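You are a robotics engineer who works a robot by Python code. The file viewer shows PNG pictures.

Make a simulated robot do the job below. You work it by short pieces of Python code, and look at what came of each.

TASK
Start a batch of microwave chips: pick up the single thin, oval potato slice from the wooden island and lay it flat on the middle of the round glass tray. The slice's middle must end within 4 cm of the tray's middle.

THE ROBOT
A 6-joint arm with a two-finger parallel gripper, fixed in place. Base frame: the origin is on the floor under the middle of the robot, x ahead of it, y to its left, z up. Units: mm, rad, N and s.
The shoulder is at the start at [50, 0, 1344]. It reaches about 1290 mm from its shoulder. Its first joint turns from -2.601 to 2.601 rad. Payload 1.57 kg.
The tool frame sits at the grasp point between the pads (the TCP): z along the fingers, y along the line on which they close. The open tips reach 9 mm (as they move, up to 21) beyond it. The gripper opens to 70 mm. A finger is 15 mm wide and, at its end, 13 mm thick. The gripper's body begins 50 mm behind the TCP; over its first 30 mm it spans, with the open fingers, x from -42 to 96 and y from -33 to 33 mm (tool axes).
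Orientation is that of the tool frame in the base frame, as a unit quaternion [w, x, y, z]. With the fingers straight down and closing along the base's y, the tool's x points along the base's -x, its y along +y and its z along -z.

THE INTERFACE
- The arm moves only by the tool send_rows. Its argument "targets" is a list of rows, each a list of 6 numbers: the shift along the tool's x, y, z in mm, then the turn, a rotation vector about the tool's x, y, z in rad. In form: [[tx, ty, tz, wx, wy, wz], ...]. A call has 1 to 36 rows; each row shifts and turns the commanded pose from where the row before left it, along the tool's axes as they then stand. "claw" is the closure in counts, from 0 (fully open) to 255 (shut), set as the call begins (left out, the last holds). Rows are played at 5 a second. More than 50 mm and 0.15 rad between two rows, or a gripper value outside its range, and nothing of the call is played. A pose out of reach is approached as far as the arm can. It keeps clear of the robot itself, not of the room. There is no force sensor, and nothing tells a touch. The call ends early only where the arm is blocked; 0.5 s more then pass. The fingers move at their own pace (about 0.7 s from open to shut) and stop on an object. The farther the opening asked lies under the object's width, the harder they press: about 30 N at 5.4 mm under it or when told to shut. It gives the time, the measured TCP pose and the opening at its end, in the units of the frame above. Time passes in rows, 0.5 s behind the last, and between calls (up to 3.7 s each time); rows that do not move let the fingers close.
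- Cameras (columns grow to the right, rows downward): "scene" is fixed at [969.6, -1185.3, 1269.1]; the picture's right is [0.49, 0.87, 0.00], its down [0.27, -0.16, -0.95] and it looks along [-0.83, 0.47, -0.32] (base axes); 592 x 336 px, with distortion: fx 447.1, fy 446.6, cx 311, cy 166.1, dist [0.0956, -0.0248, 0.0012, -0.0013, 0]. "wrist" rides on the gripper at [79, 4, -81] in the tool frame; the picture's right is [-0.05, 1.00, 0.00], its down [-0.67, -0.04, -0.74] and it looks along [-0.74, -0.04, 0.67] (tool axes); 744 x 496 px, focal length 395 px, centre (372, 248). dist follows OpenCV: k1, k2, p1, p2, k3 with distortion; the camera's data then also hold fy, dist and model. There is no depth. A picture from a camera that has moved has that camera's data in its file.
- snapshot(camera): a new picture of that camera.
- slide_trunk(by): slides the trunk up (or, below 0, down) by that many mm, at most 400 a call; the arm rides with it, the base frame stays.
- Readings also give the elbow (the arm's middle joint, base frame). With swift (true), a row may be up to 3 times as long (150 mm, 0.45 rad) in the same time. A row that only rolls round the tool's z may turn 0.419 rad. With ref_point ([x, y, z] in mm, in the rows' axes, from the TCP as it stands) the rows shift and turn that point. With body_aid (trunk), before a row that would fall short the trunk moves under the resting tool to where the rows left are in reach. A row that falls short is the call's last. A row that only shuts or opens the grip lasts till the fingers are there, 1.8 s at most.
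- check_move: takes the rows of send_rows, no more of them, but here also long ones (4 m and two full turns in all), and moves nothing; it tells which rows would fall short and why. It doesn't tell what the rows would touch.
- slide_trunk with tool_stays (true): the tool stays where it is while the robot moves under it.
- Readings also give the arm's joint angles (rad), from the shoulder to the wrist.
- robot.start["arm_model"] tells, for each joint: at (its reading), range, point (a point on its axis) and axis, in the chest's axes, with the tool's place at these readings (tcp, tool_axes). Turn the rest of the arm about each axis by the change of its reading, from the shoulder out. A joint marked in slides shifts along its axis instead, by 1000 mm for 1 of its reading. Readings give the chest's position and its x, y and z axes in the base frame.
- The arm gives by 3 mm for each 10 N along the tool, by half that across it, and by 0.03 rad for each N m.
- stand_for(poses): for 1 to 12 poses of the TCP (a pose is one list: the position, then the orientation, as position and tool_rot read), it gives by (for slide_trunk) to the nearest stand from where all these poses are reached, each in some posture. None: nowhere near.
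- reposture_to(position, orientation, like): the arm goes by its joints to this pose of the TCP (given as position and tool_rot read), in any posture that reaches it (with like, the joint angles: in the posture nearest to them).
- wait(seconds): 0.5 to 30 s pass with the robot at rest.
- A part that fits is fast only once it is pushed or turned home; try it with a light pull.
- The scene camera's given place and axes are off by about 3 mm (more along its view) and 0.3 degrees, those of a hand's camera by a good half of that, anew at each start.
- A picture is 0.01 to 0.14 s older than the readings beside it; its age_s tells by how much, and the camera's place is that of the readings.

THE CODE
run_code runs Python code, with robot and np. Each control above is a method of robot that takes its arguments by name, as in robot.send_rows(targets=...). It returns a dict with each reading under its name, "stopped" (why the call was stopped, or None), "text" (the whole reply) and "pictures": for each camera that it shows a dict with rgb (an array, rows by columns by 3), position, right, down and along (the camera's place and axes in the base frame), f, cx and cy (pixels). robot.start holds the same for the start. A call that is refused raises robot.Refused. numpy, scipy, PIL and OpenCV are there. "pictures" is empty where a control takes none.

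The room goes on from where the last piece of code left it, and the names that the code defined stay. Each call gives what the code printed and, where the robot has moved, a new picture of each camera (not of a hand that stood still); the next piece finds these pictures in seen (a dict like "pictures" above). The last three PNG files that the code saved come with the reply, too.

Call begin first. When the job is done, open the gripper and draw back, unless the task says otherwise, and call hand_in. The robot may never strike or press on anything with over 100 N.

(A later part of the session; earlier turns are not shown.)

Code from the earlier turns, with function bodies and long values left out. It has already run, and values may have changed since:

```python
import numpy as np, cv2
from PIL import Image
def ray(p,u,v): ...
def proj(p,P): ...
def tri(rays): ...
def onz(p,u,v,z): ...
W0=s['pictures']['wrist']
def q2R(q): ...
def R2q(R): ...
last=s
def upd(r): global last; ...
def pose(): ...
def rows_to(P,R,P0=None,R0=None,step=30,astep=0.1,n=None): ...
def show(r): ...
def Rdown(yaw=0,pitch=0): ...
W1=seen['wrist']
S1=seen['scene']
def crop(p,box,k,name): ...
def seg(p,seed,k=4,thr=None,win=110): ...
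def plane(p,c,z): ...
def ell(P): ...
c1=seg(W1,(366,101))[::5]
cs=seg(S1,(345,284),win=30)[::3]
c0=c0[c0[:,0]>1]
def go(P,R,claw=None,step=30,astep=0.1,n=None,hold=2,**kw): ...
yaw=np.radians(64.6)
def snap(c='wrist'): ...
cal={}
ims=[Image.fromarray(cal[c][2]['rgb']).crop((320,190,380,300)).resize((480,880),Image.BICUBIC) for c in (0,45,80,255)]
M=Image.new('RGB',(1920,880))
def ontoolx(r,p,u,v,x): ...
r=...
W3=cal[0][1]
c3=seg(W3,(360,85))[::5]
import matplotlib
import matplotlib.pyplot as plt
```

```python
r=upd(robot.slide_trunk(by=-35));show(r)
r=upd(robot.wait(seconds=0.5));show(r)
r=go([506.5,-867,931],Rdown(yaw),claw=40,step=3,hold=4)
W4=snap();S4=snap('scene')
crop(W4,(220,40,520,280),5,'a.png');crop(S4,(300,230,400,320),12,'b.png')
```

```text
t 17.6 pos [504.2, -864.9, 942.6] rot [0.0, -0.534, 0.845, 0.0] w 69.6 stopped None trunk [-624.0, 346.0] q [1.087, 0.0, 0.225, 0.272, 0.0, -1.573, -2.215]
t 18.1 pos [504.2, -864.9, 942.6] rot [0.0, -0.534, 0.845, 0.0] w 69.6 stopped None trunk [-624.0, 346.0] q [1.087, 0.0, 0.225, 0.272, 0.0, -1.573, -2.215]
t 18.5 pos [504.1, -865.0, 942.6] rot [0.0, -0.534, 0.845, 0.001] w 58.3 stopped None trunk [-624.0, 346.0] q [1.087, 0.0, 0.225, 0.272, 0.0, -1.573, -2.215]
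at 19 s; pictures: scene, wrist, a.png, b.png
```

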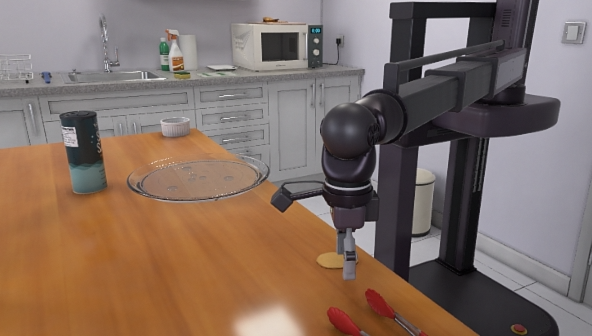

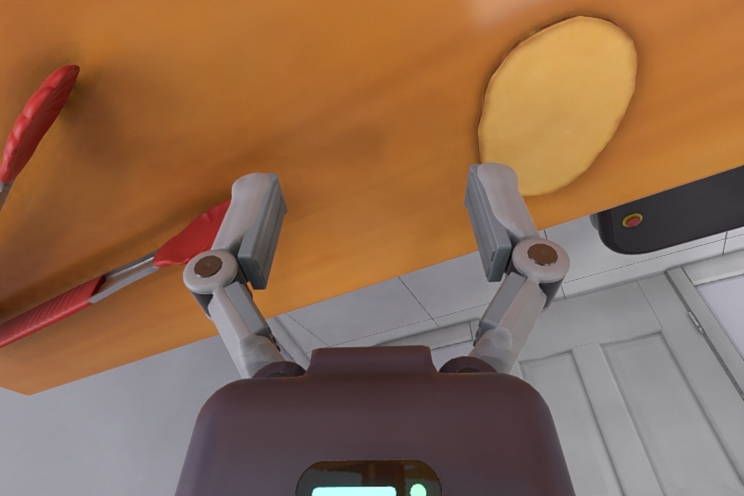

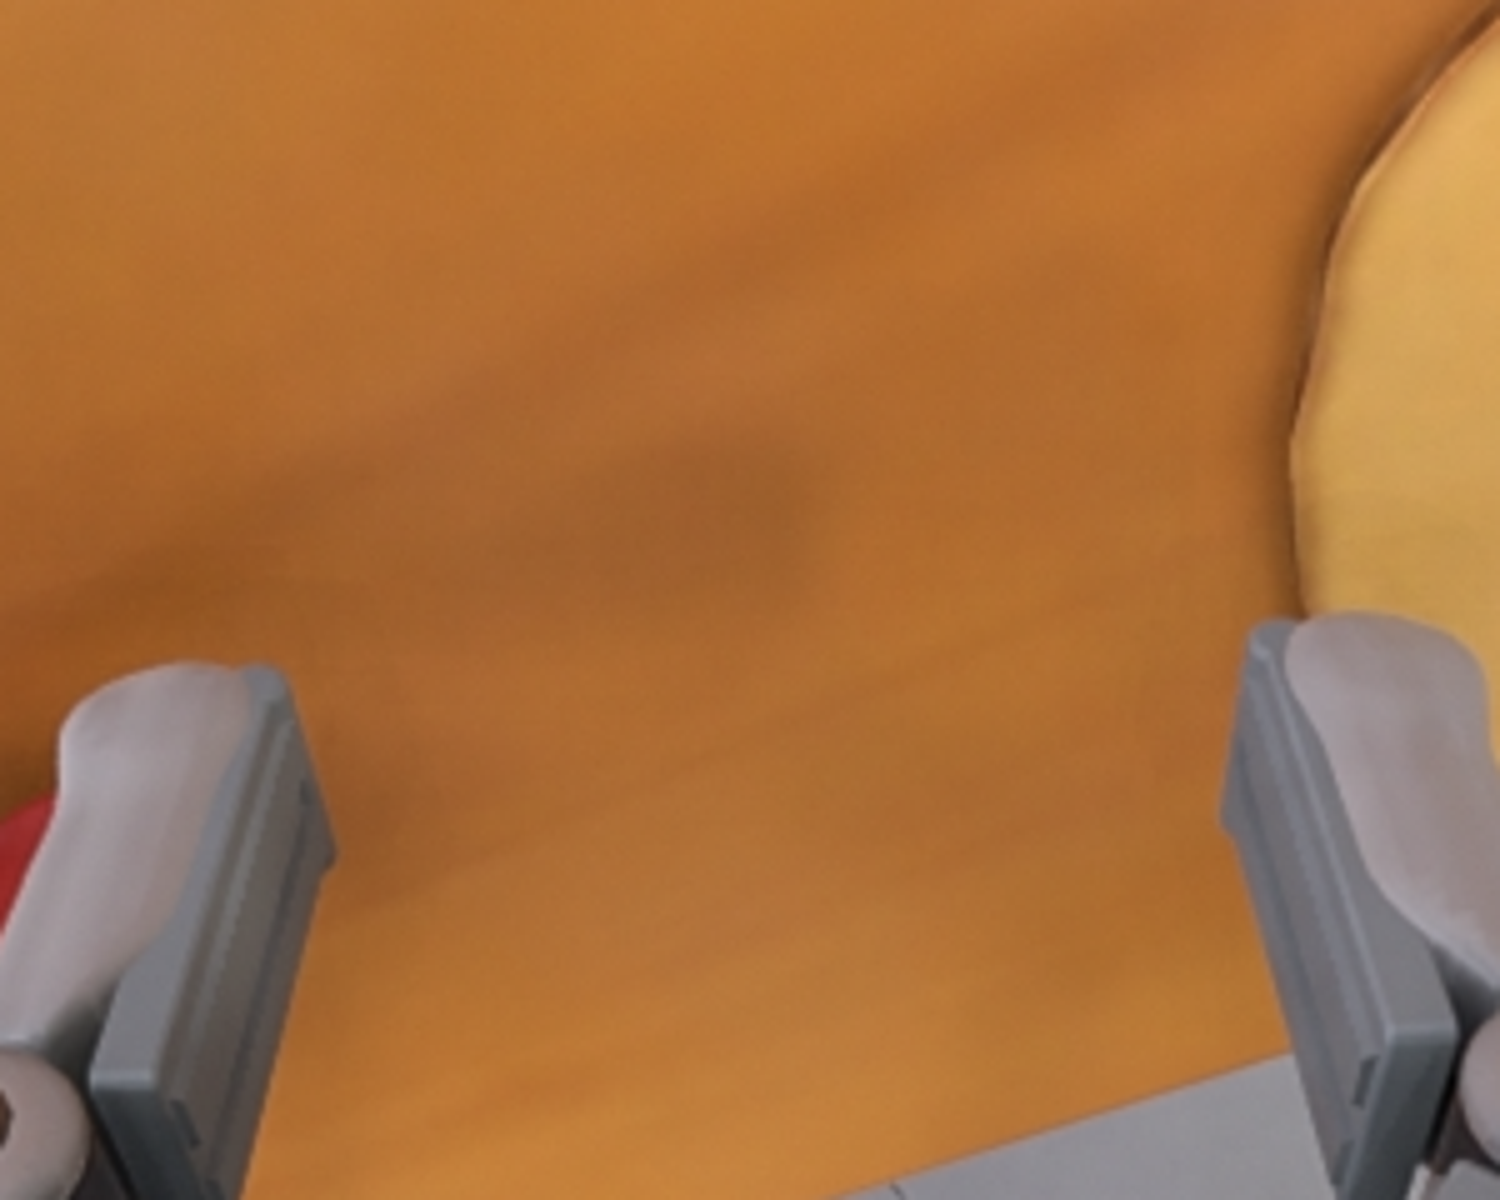

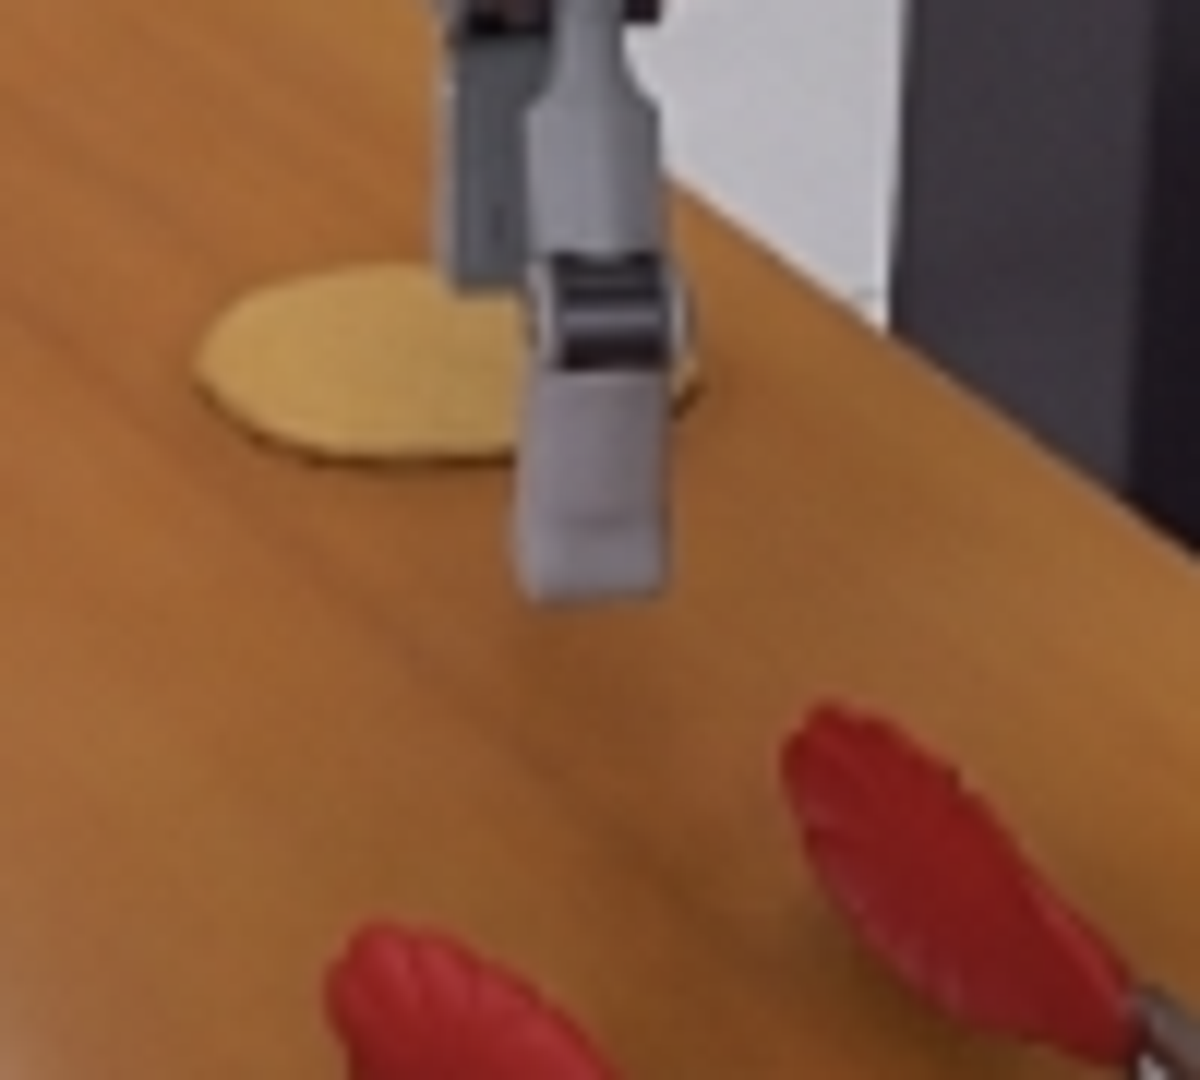

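```python
print(last['text'])
r=upd(robot.wait(seconds=2));show(r)
W5=snap();S5=snap('scene')
for p in (W4,W5):
    c=seg(p,(560,100),win=130)[::5]
    c=c[~((c[:,0]<528)&(c[:,1]>158))]
    print(ell(plane(p,c,902)))
print(robot.check_move(targets=[[0,0,3,0,0,0]]*4)['text'])
```

```text
time: 18.5
position: [504.1, -865.0, 942.6]
tool_rot: [0.0, -0.534, 0.845, 0.001]
grip_width: 58.3
joint angles: [1.087, 0.0, 0.225, 0.272, 0.0, -1.573, -2.215]
elbow: [458.0, -773.6, 1127.3]
out of reach, approached as far as the arm can: row 2 (row 2: the arm can't take that pose from this posture; short by 5.0 mm and 0.0 rad)
joints allow a turn about the tool's z of: [5.236, -0.698]
trunk travel left (down, up): [-624.0, 346.0]
chest position: [1.1, 0.4, 1128.2]
chest axes: [[1.0, -0.0001, 0.0001], [0.0001, 1.0, 0.0001], [-0.0001, -0.0001, 1.0]]
t 20.5 pos [504.1, -864.9, 942.6] rot [0.0, -0.534, 0.845, 0.001] w 58.7 stopped None trunk [-624.0, 346.0] q [1.087, 0.0, 0.225, 0.272, 0.0, -1.573, -2.215]
[ 445.  -843.8   47.    64.3  156.3]
[ 445.  -843.8   47.    64.3  156.4]
would fall short: row 2, 3, 4 (row 2: the arm can't take that pose from this posture; short by 3.0 mm and 0.0 rad; no clear posture reaches the last pose from here; with body_aid the robot looks for a place from which the rows are in reach)
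at 21 s; pictures: scene, wrist
```

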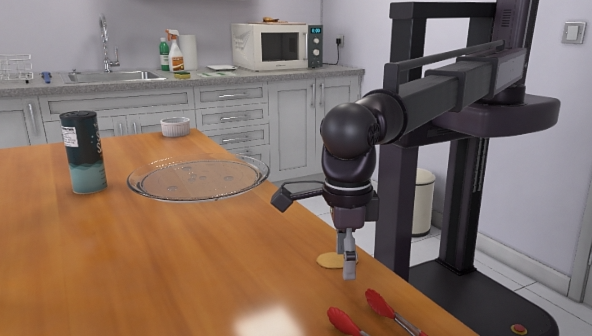

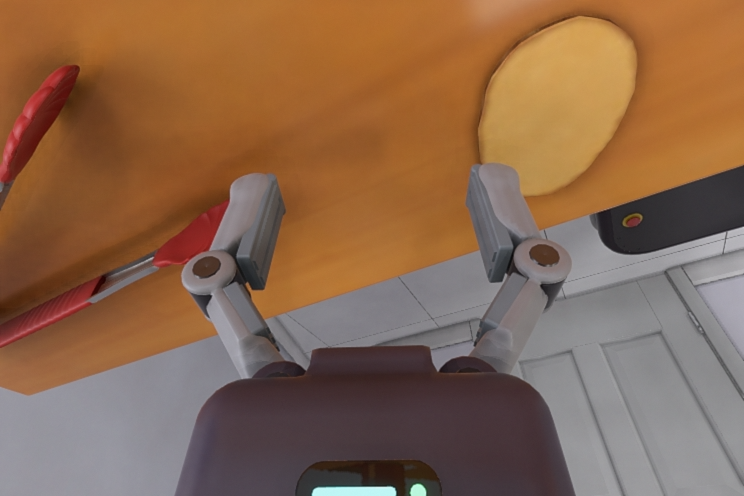

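```python
yaw=np.radians(65.8)
r=go([447,-845,942.6],Rdown(yaw),step=10,hold=4)
print(r['text'])
W6=snap();S6=snap('scene')
c6=seg(W6,(370,110),win=130)[::5]
print(ell(plane(W6,c6,902)))
crop(W6,(220,20,520,260),5,'a.png');crop(S6,(290,210,390,300),12,'b.png')
```

```text
t 22.8 pos [446.3, -845.2, 943.2] rot [0.001, -0.546, 0.838, 0.001] w 58.7 stopped None trunk [-624.0, 346.0] q [1.133, 0.0, 0.204, 0.25, 0.002, -1.571, -2.286]
time: 22.8
position: [446.3, -845.2, 943.2]
tool_rot: [0.001, -0.546, 0.838, 0.001]
grip_width: 58.7
joint angles: [1.133, 0.0, 0.204, 0.25, 0.002, -1.571, -2.286]
elbow: [402.0, -755.4, 1129.2]
joints allow a turn about the tool's z of: [5.236, -0.698]
trunk travel left (down, up): [-624.0, 346.0]
chest position: [1.1, 0.4, 1128.2]
chest axes: [[1.0, 0.0, 0.0001], [0.0, 1.0, 0.0001], [-0.0001, -0.0001, 1.0]]
[ 444.7 -842.9   47.    64.5  156. ]
at 23 s; pictures: scene, wrist, a.png, b.png
```

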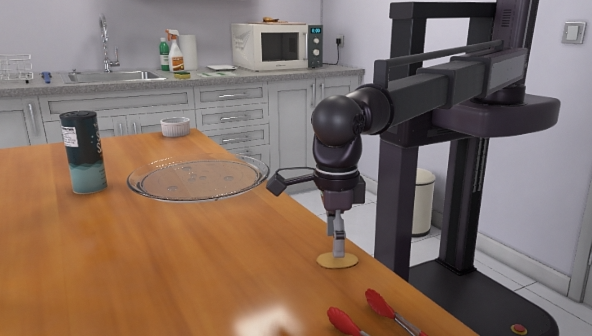

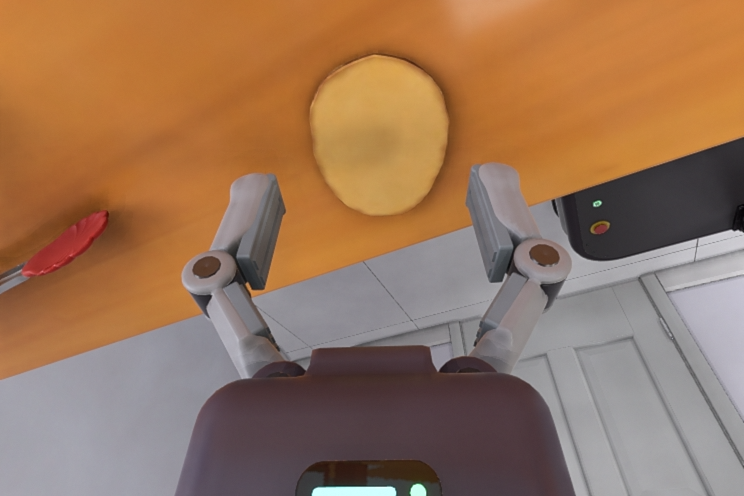

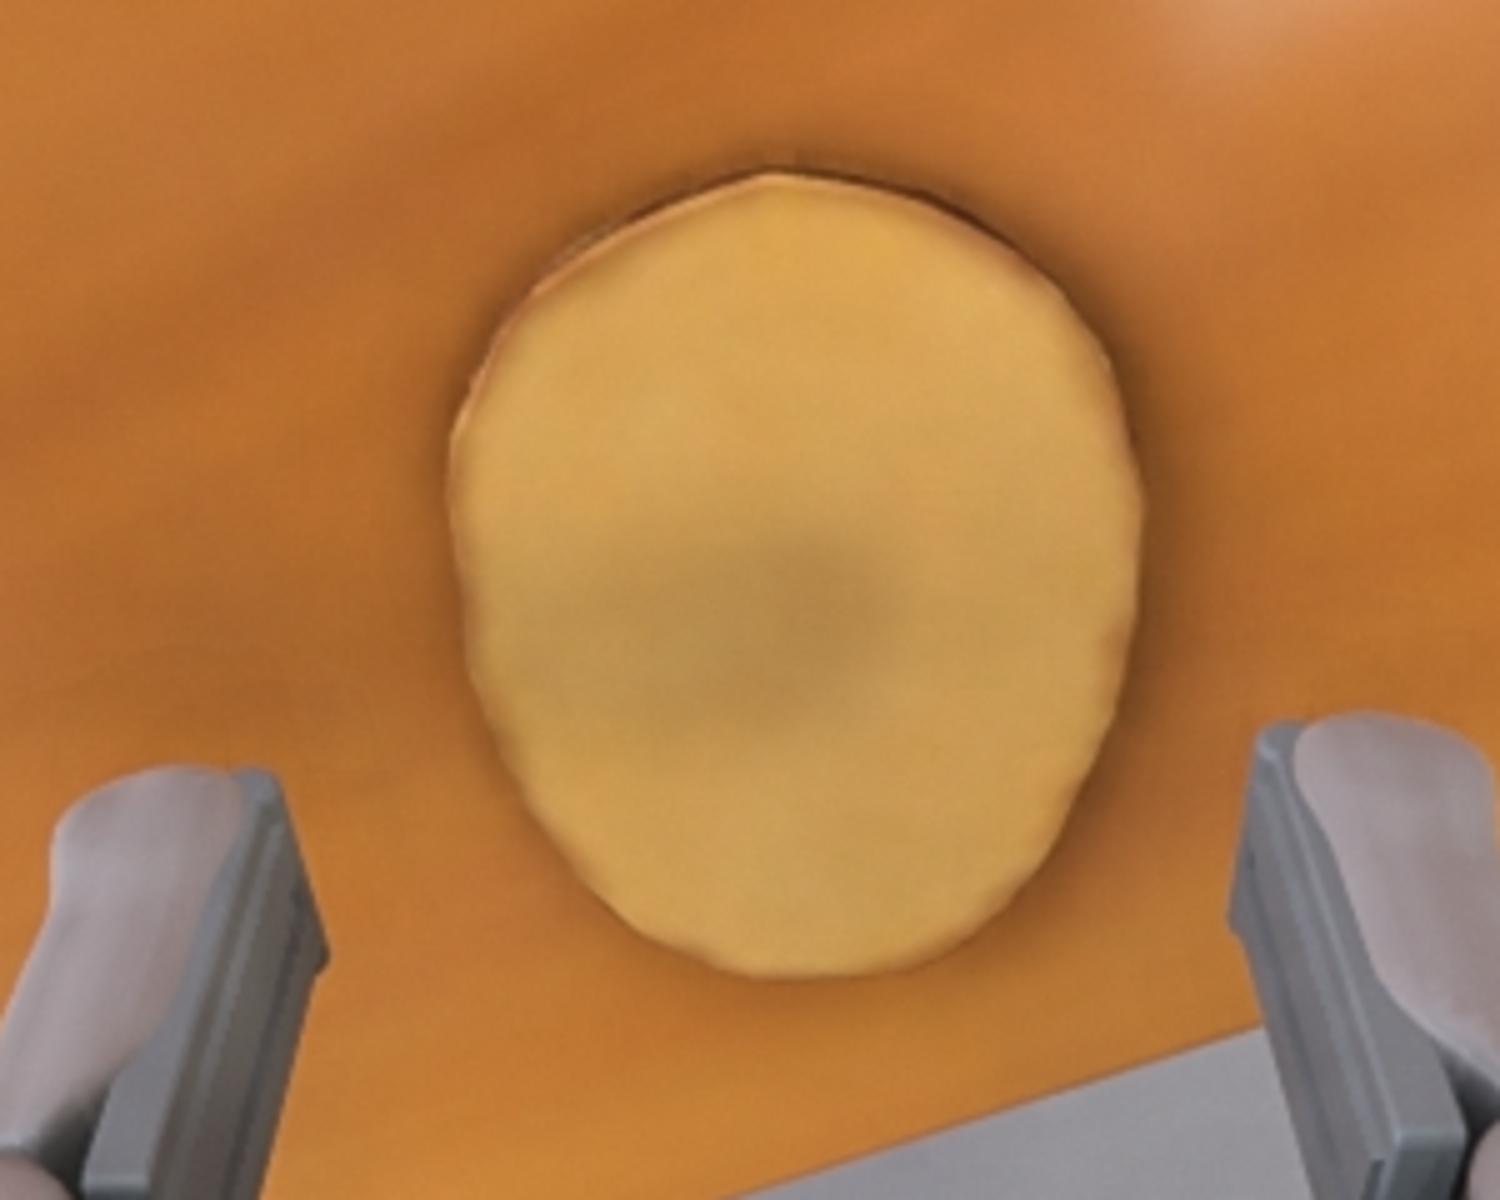

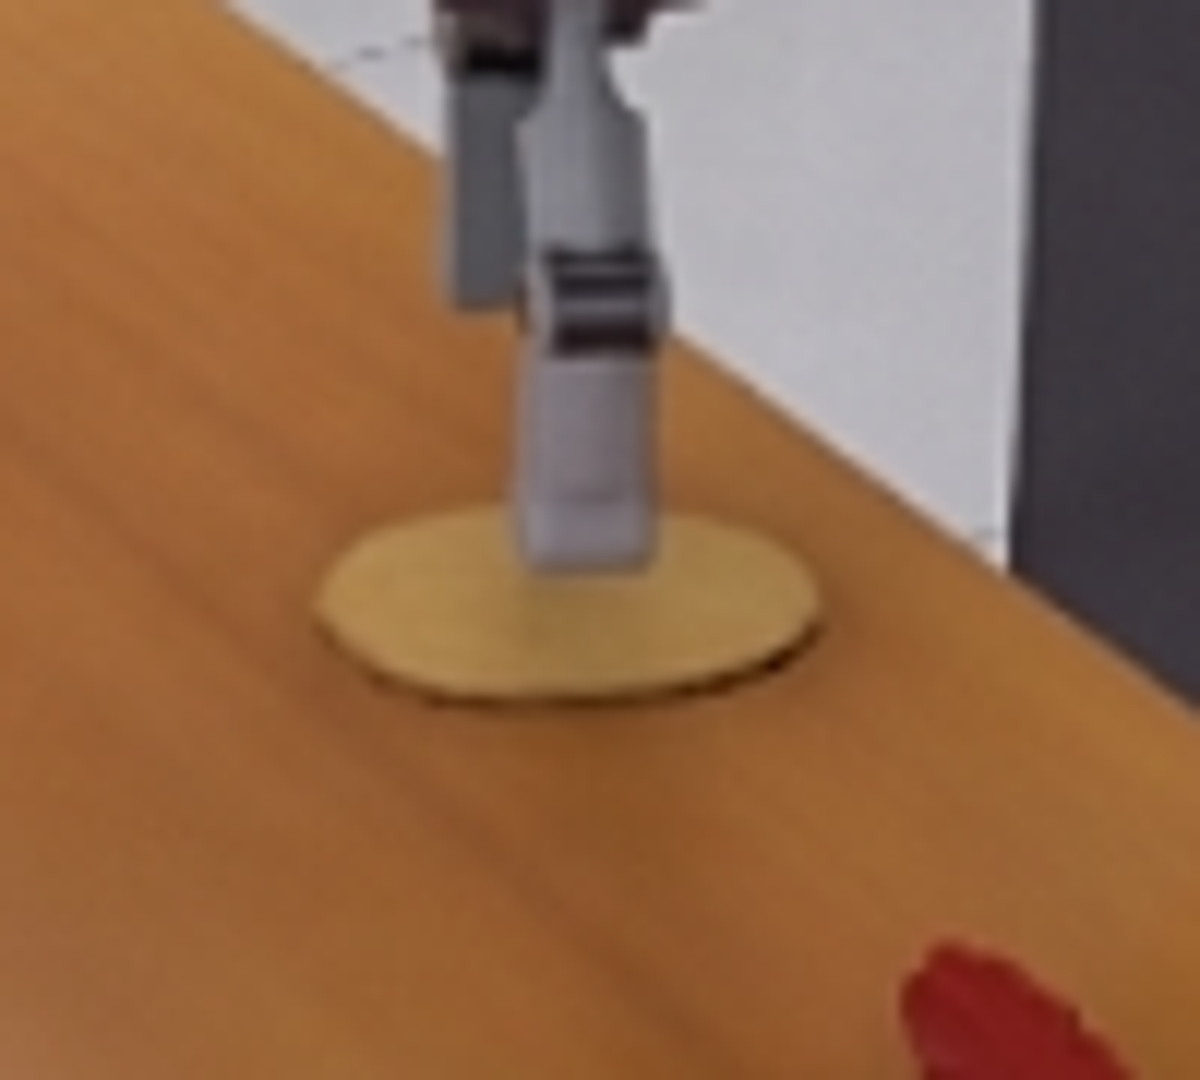

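```python
def dz(by,w=0.6):
    r=upd(robot.slide_trunk(by=by))
    if r['stopped']: print('STOP',r['text'])
    r=upd(robot.wait(seconds=w))
    print('by',by,'pos',r['position'],'rot',r['tool_rot'],'w',r['grip_width'],'chest',r['chest position'],'d',round(r['chest position'][2]-r['position'][2],1),'tr',r['trunk travel left (down, up)'])
    return r
dz(-12);r=dz(-6)
W7=snap();S7=snap('scene')
c7=seg(W7,(375,150),win=130)[::5]
def intool(r,P): return (np.array(P)-r['position'])@q2R(r['tool_rot'])
for z in (897,899,901):
    e=ell(plane(W7,c7,z));print(z,e,ell(plane(W6,c6,z)),intool(r,[e[0],e[1],z]))
crop(W7,(220,40,520,280),5,'a.png');crop(S7,(290,210,390,300),12,'b.png')
```

```text
by -12 pos [445.7, -844.9, 930.7] rot [0.001, -0.546, 0.838, 0.001] w 58.7 chest [-0.2, -0.3, 1116.7] d 186.0 tr [-612.0, 358.0]
by -6 pos [446.3, -844.9, 925.5] rot [0.001, -0.546, 0.838, 0.001] w 58.7 chest [-0.1, 0.7, 1111.1] d 185.6 tr [-606.0, 364.0]
897 [ 446.  -839.2   48.9   68.3  156.2] [ 446.2 -839.9   48.9   67.1  156. ] [-5.0140943  2.5604881 28.5154828]
899 [ 445.3 -840.6   48.    67.1  156.2] [ 445.6 -841.1   48.2   66.1  156. ] [-3.45617307  2.63641802 26.51120834]
901 [ 444.7 -842.    47.1   65.8  156.2] [ 445.  -842.3   47.4   65.   156. ] [-1.93865001  2.62087124 24.50699227]
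at 25 s; pictures: scene, wrist, a.png, b.png
```

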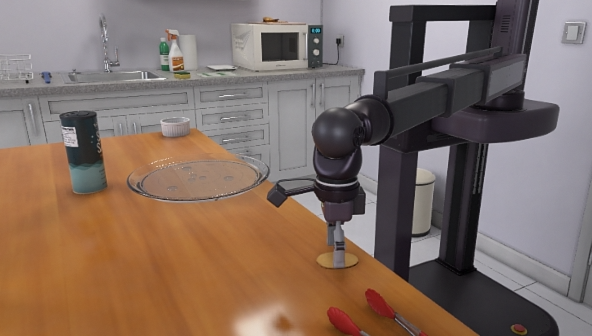

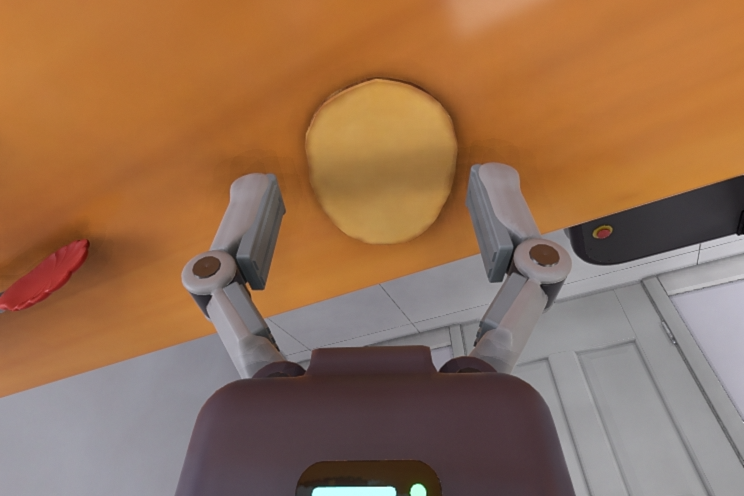

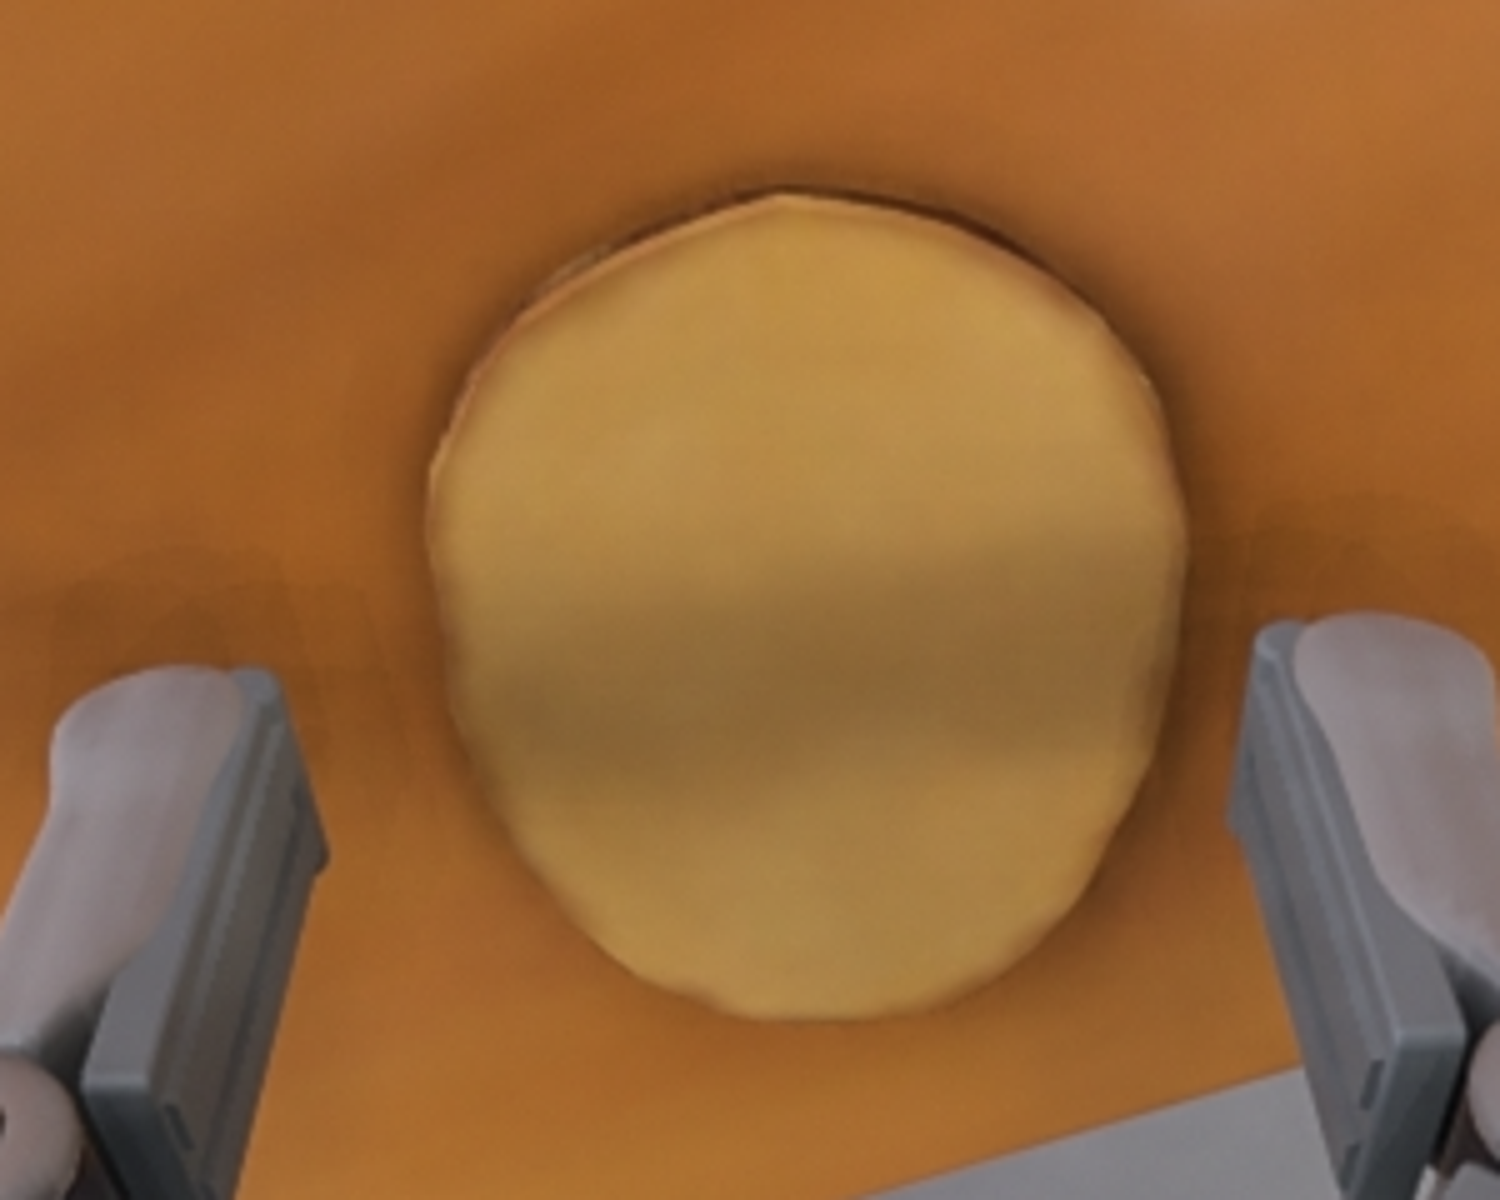

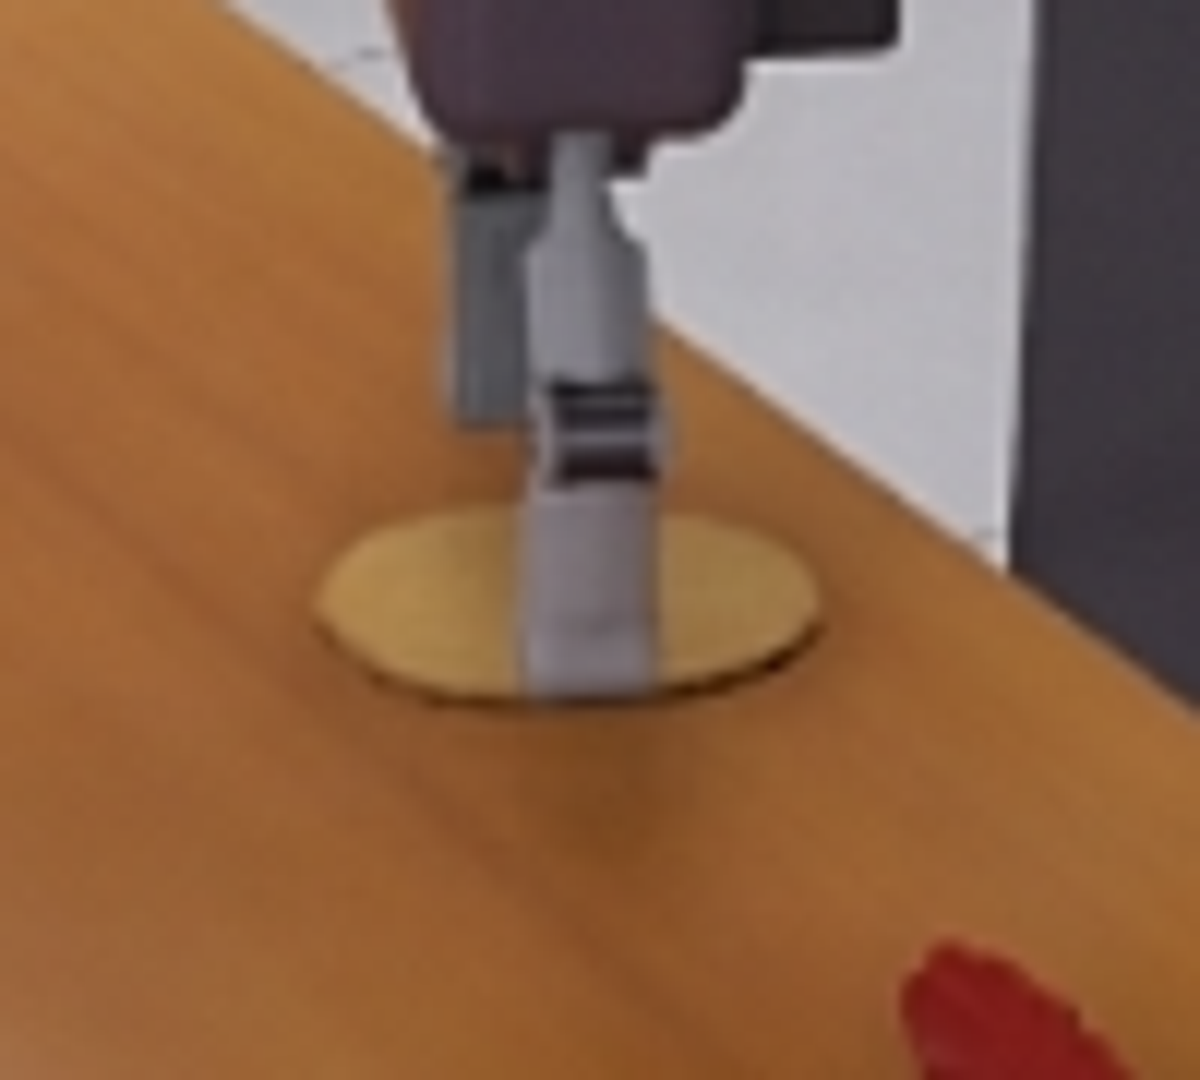

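```python
def edge_v(p,u0=372,u1=392):
    g=p['rgb'][:,u0:u1].astype(float).mean(1)
    f=g[:,2]/g[:,0]
    f=np.convolve(f,[.25,.5,.25],'same')
    # far end of the slice (towards picture bottom)
    d=-np.diff(f);i=200+np.argmax(d[200:300]);w=d[i-2:i+3].clip(0);vb=(w*np.arange(i-2,i+3)).sum()/w.sum()+.5
    return round(vb,2)
log=[]
print(edge_v(W7))
for by in (-4,-3,-2,-1.5,-1.5):
    r=dz(by);p=snap();log.append((r,p));print('   vb',edge_v(p))
S8=snap('scene')
crop(p,(220,60,520,300),5,'a.png');crop(S8,(290,210,390,300),12,'b.png')
```

```text
243.39
by -4 pos [446.6, -845.4, 920.4] rot [0.001, -0.546, 0.838, 0.001] w 58.7 chest [0.4, 0.1, 1107.5] d 187.1 tr [-602.0, 368.0]
   vb 252.48
by -3 pos [446.7, -845.9, 917.4] rot [0.001, -0.546, 0.838, 0.001] w 58.7 chest [-0.2, -1.5, 1103.5] d 186.1 tr [-599.0, 371.0]
   vb 258.76
by -2 pos [446.6, -844.9, 916.4] rot [0.001, -0.546, 0.838, 0.001] w 58.7 chest [-0.3, 0.3, 1101.6] d 185.2 tr [-597.0, 373.0]
   vb 262.52
by -1.5 pos [446.1, -844.6, 915.0] rot [0.001, -0.546, 0.838, 0.001] w 58.7 chest [0.1, 1.2, 1100.2] d 185.2 tr [-596.0, 374.0]
   vb 265.12
by -1.5 pos [445.7, -844.5, 912.4] rot [0.0, -0.546, 0.838, 0.0] w 59.2 chest [-0.4, 0.6, 1098.6] d 186.2 tr [-594.0, 376.0]
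   vb 267.7
at 32 s; pictures: scene, wrist, a.png, b.png
```

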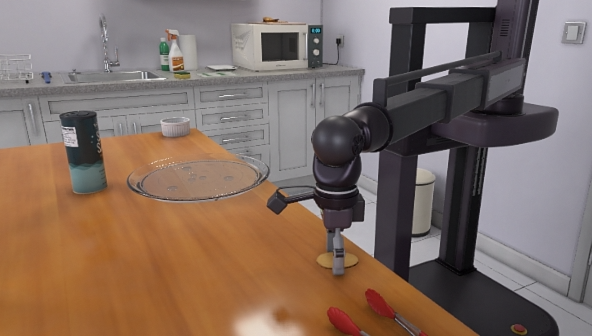

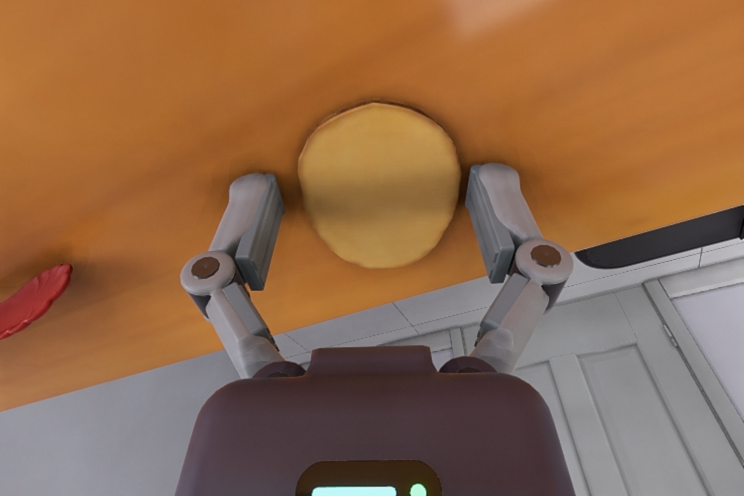

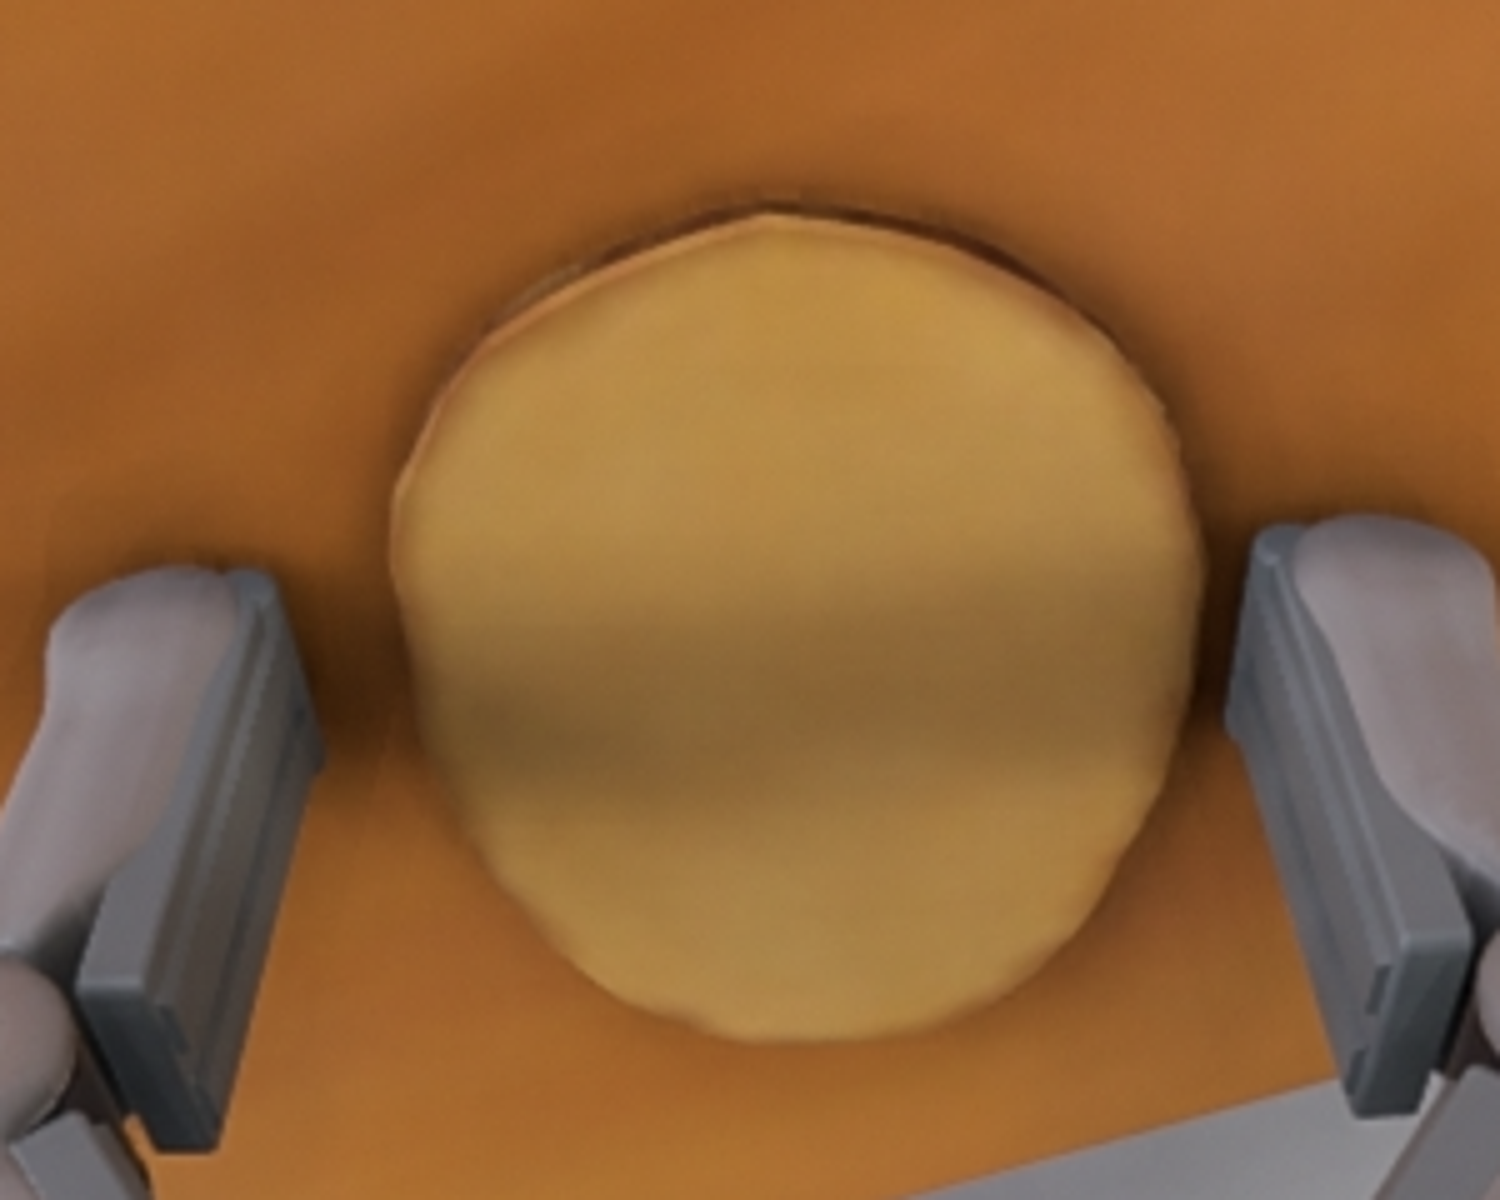

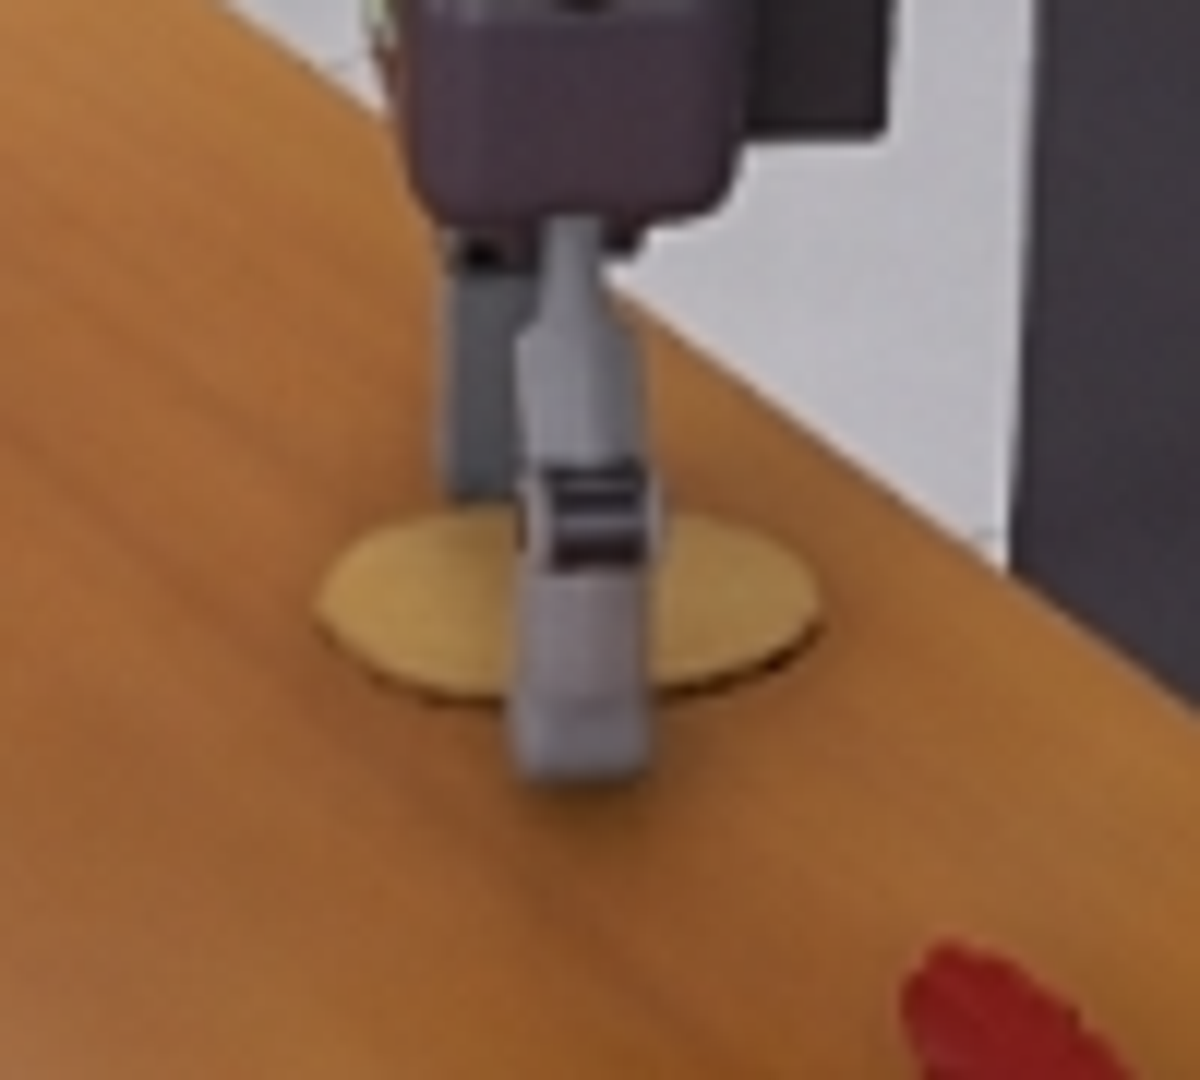

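```python
r=dz(2.6);p=snap();print(edge_v(p))
def claw(c,n=5):
    r=upd(robot.send_rows(targets=[[0.]*6]*n,claw=int(c)));show(r);return r
r=claw(62)
p=snap();print(edge_v(p));S8=snap('scene')
crop(p,(220,60,520,300),5,'a.png');crop(S8,(290,210,390,300),12,'b.png')
```

```text
by 2.6 pos [447.2, -845.2, 916.2] rot [0.001, -0.546, 0.838, 0.001] w 58.8 chest [-0.1, -0.0, 1101.4] d 185.2 tr [-597.0, 373.0]
264.4
t 34.0 pos [447.3, -845.7, 915.8] rot [0.0, -0.546, 0.838, 0.0] w 52.8 stopped None trunk [-597.0, 373.0] q [1.133, 0.0, 0.204, 0.25, 0.0, -1.571, -2.286]
263.74
at 34 s; pictures: scene, wrist, a.png, b.png
```

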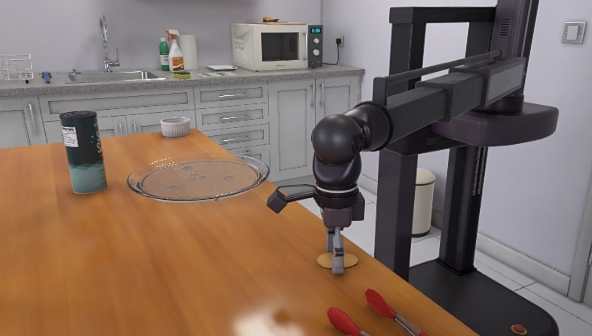

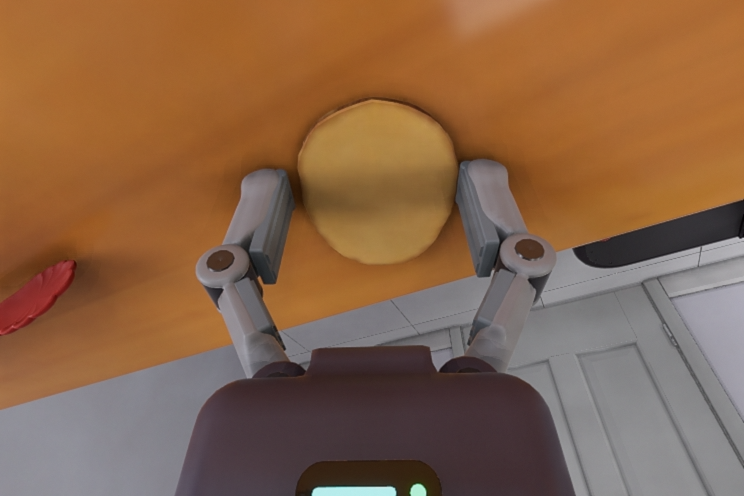

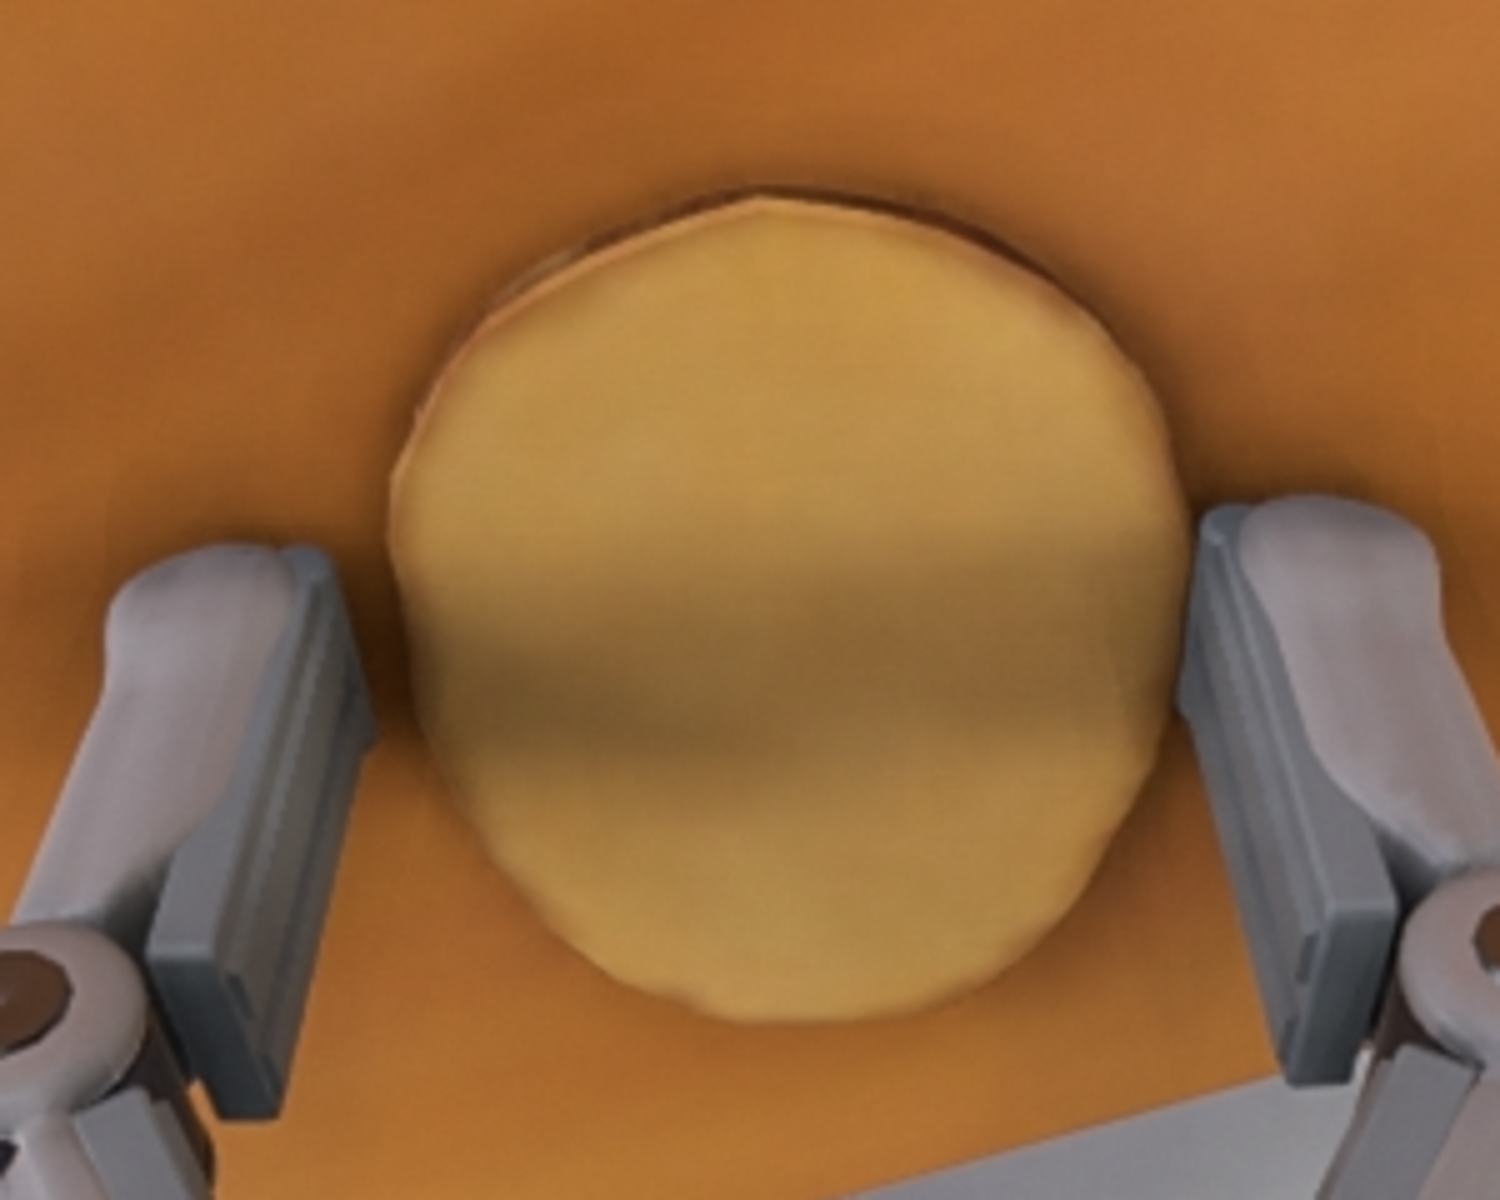

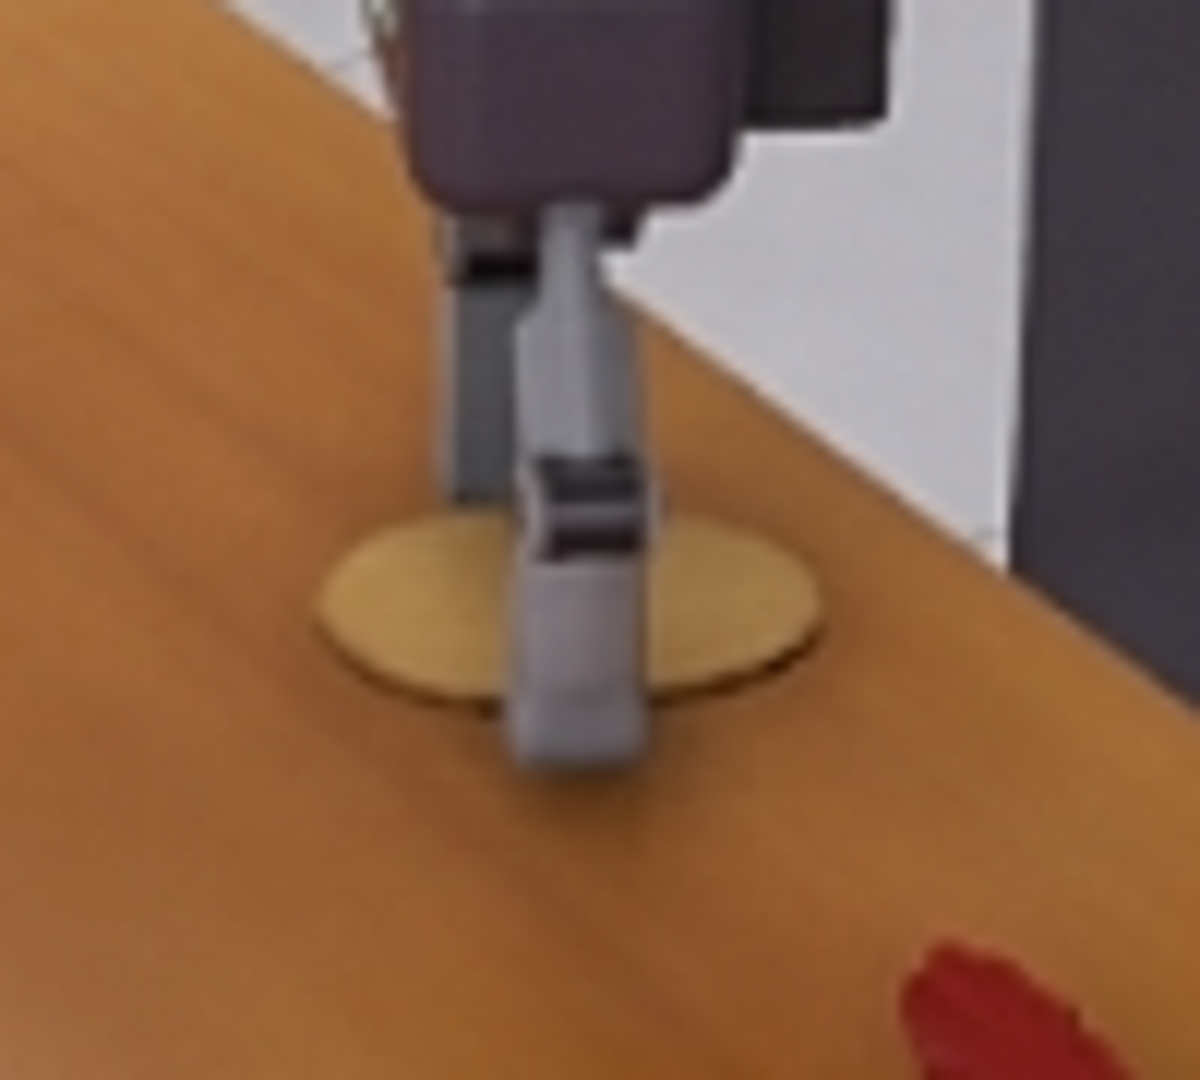

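```python
r=claw(83,6)
p=snap();print(edge_v(p));S8=snap('scene');Wg=p
crop(p,(220,60,520,300),5,'a.png');crop(S8,(290,210,390,300),12,'b.png')
```

```text
t 35.6 pos [446.4, -844.9, 917.0] rot [-0.001, -0.546, 0.838, -0.001] w 49.5 stopped None trunk [-597.0, 373.0] q [1.133, 0.0, 0.204, 0.25, -0.002, -1.571, -2.286]
261.46
at 36 s; pictures: scene, wrist, a.png, b.png
```

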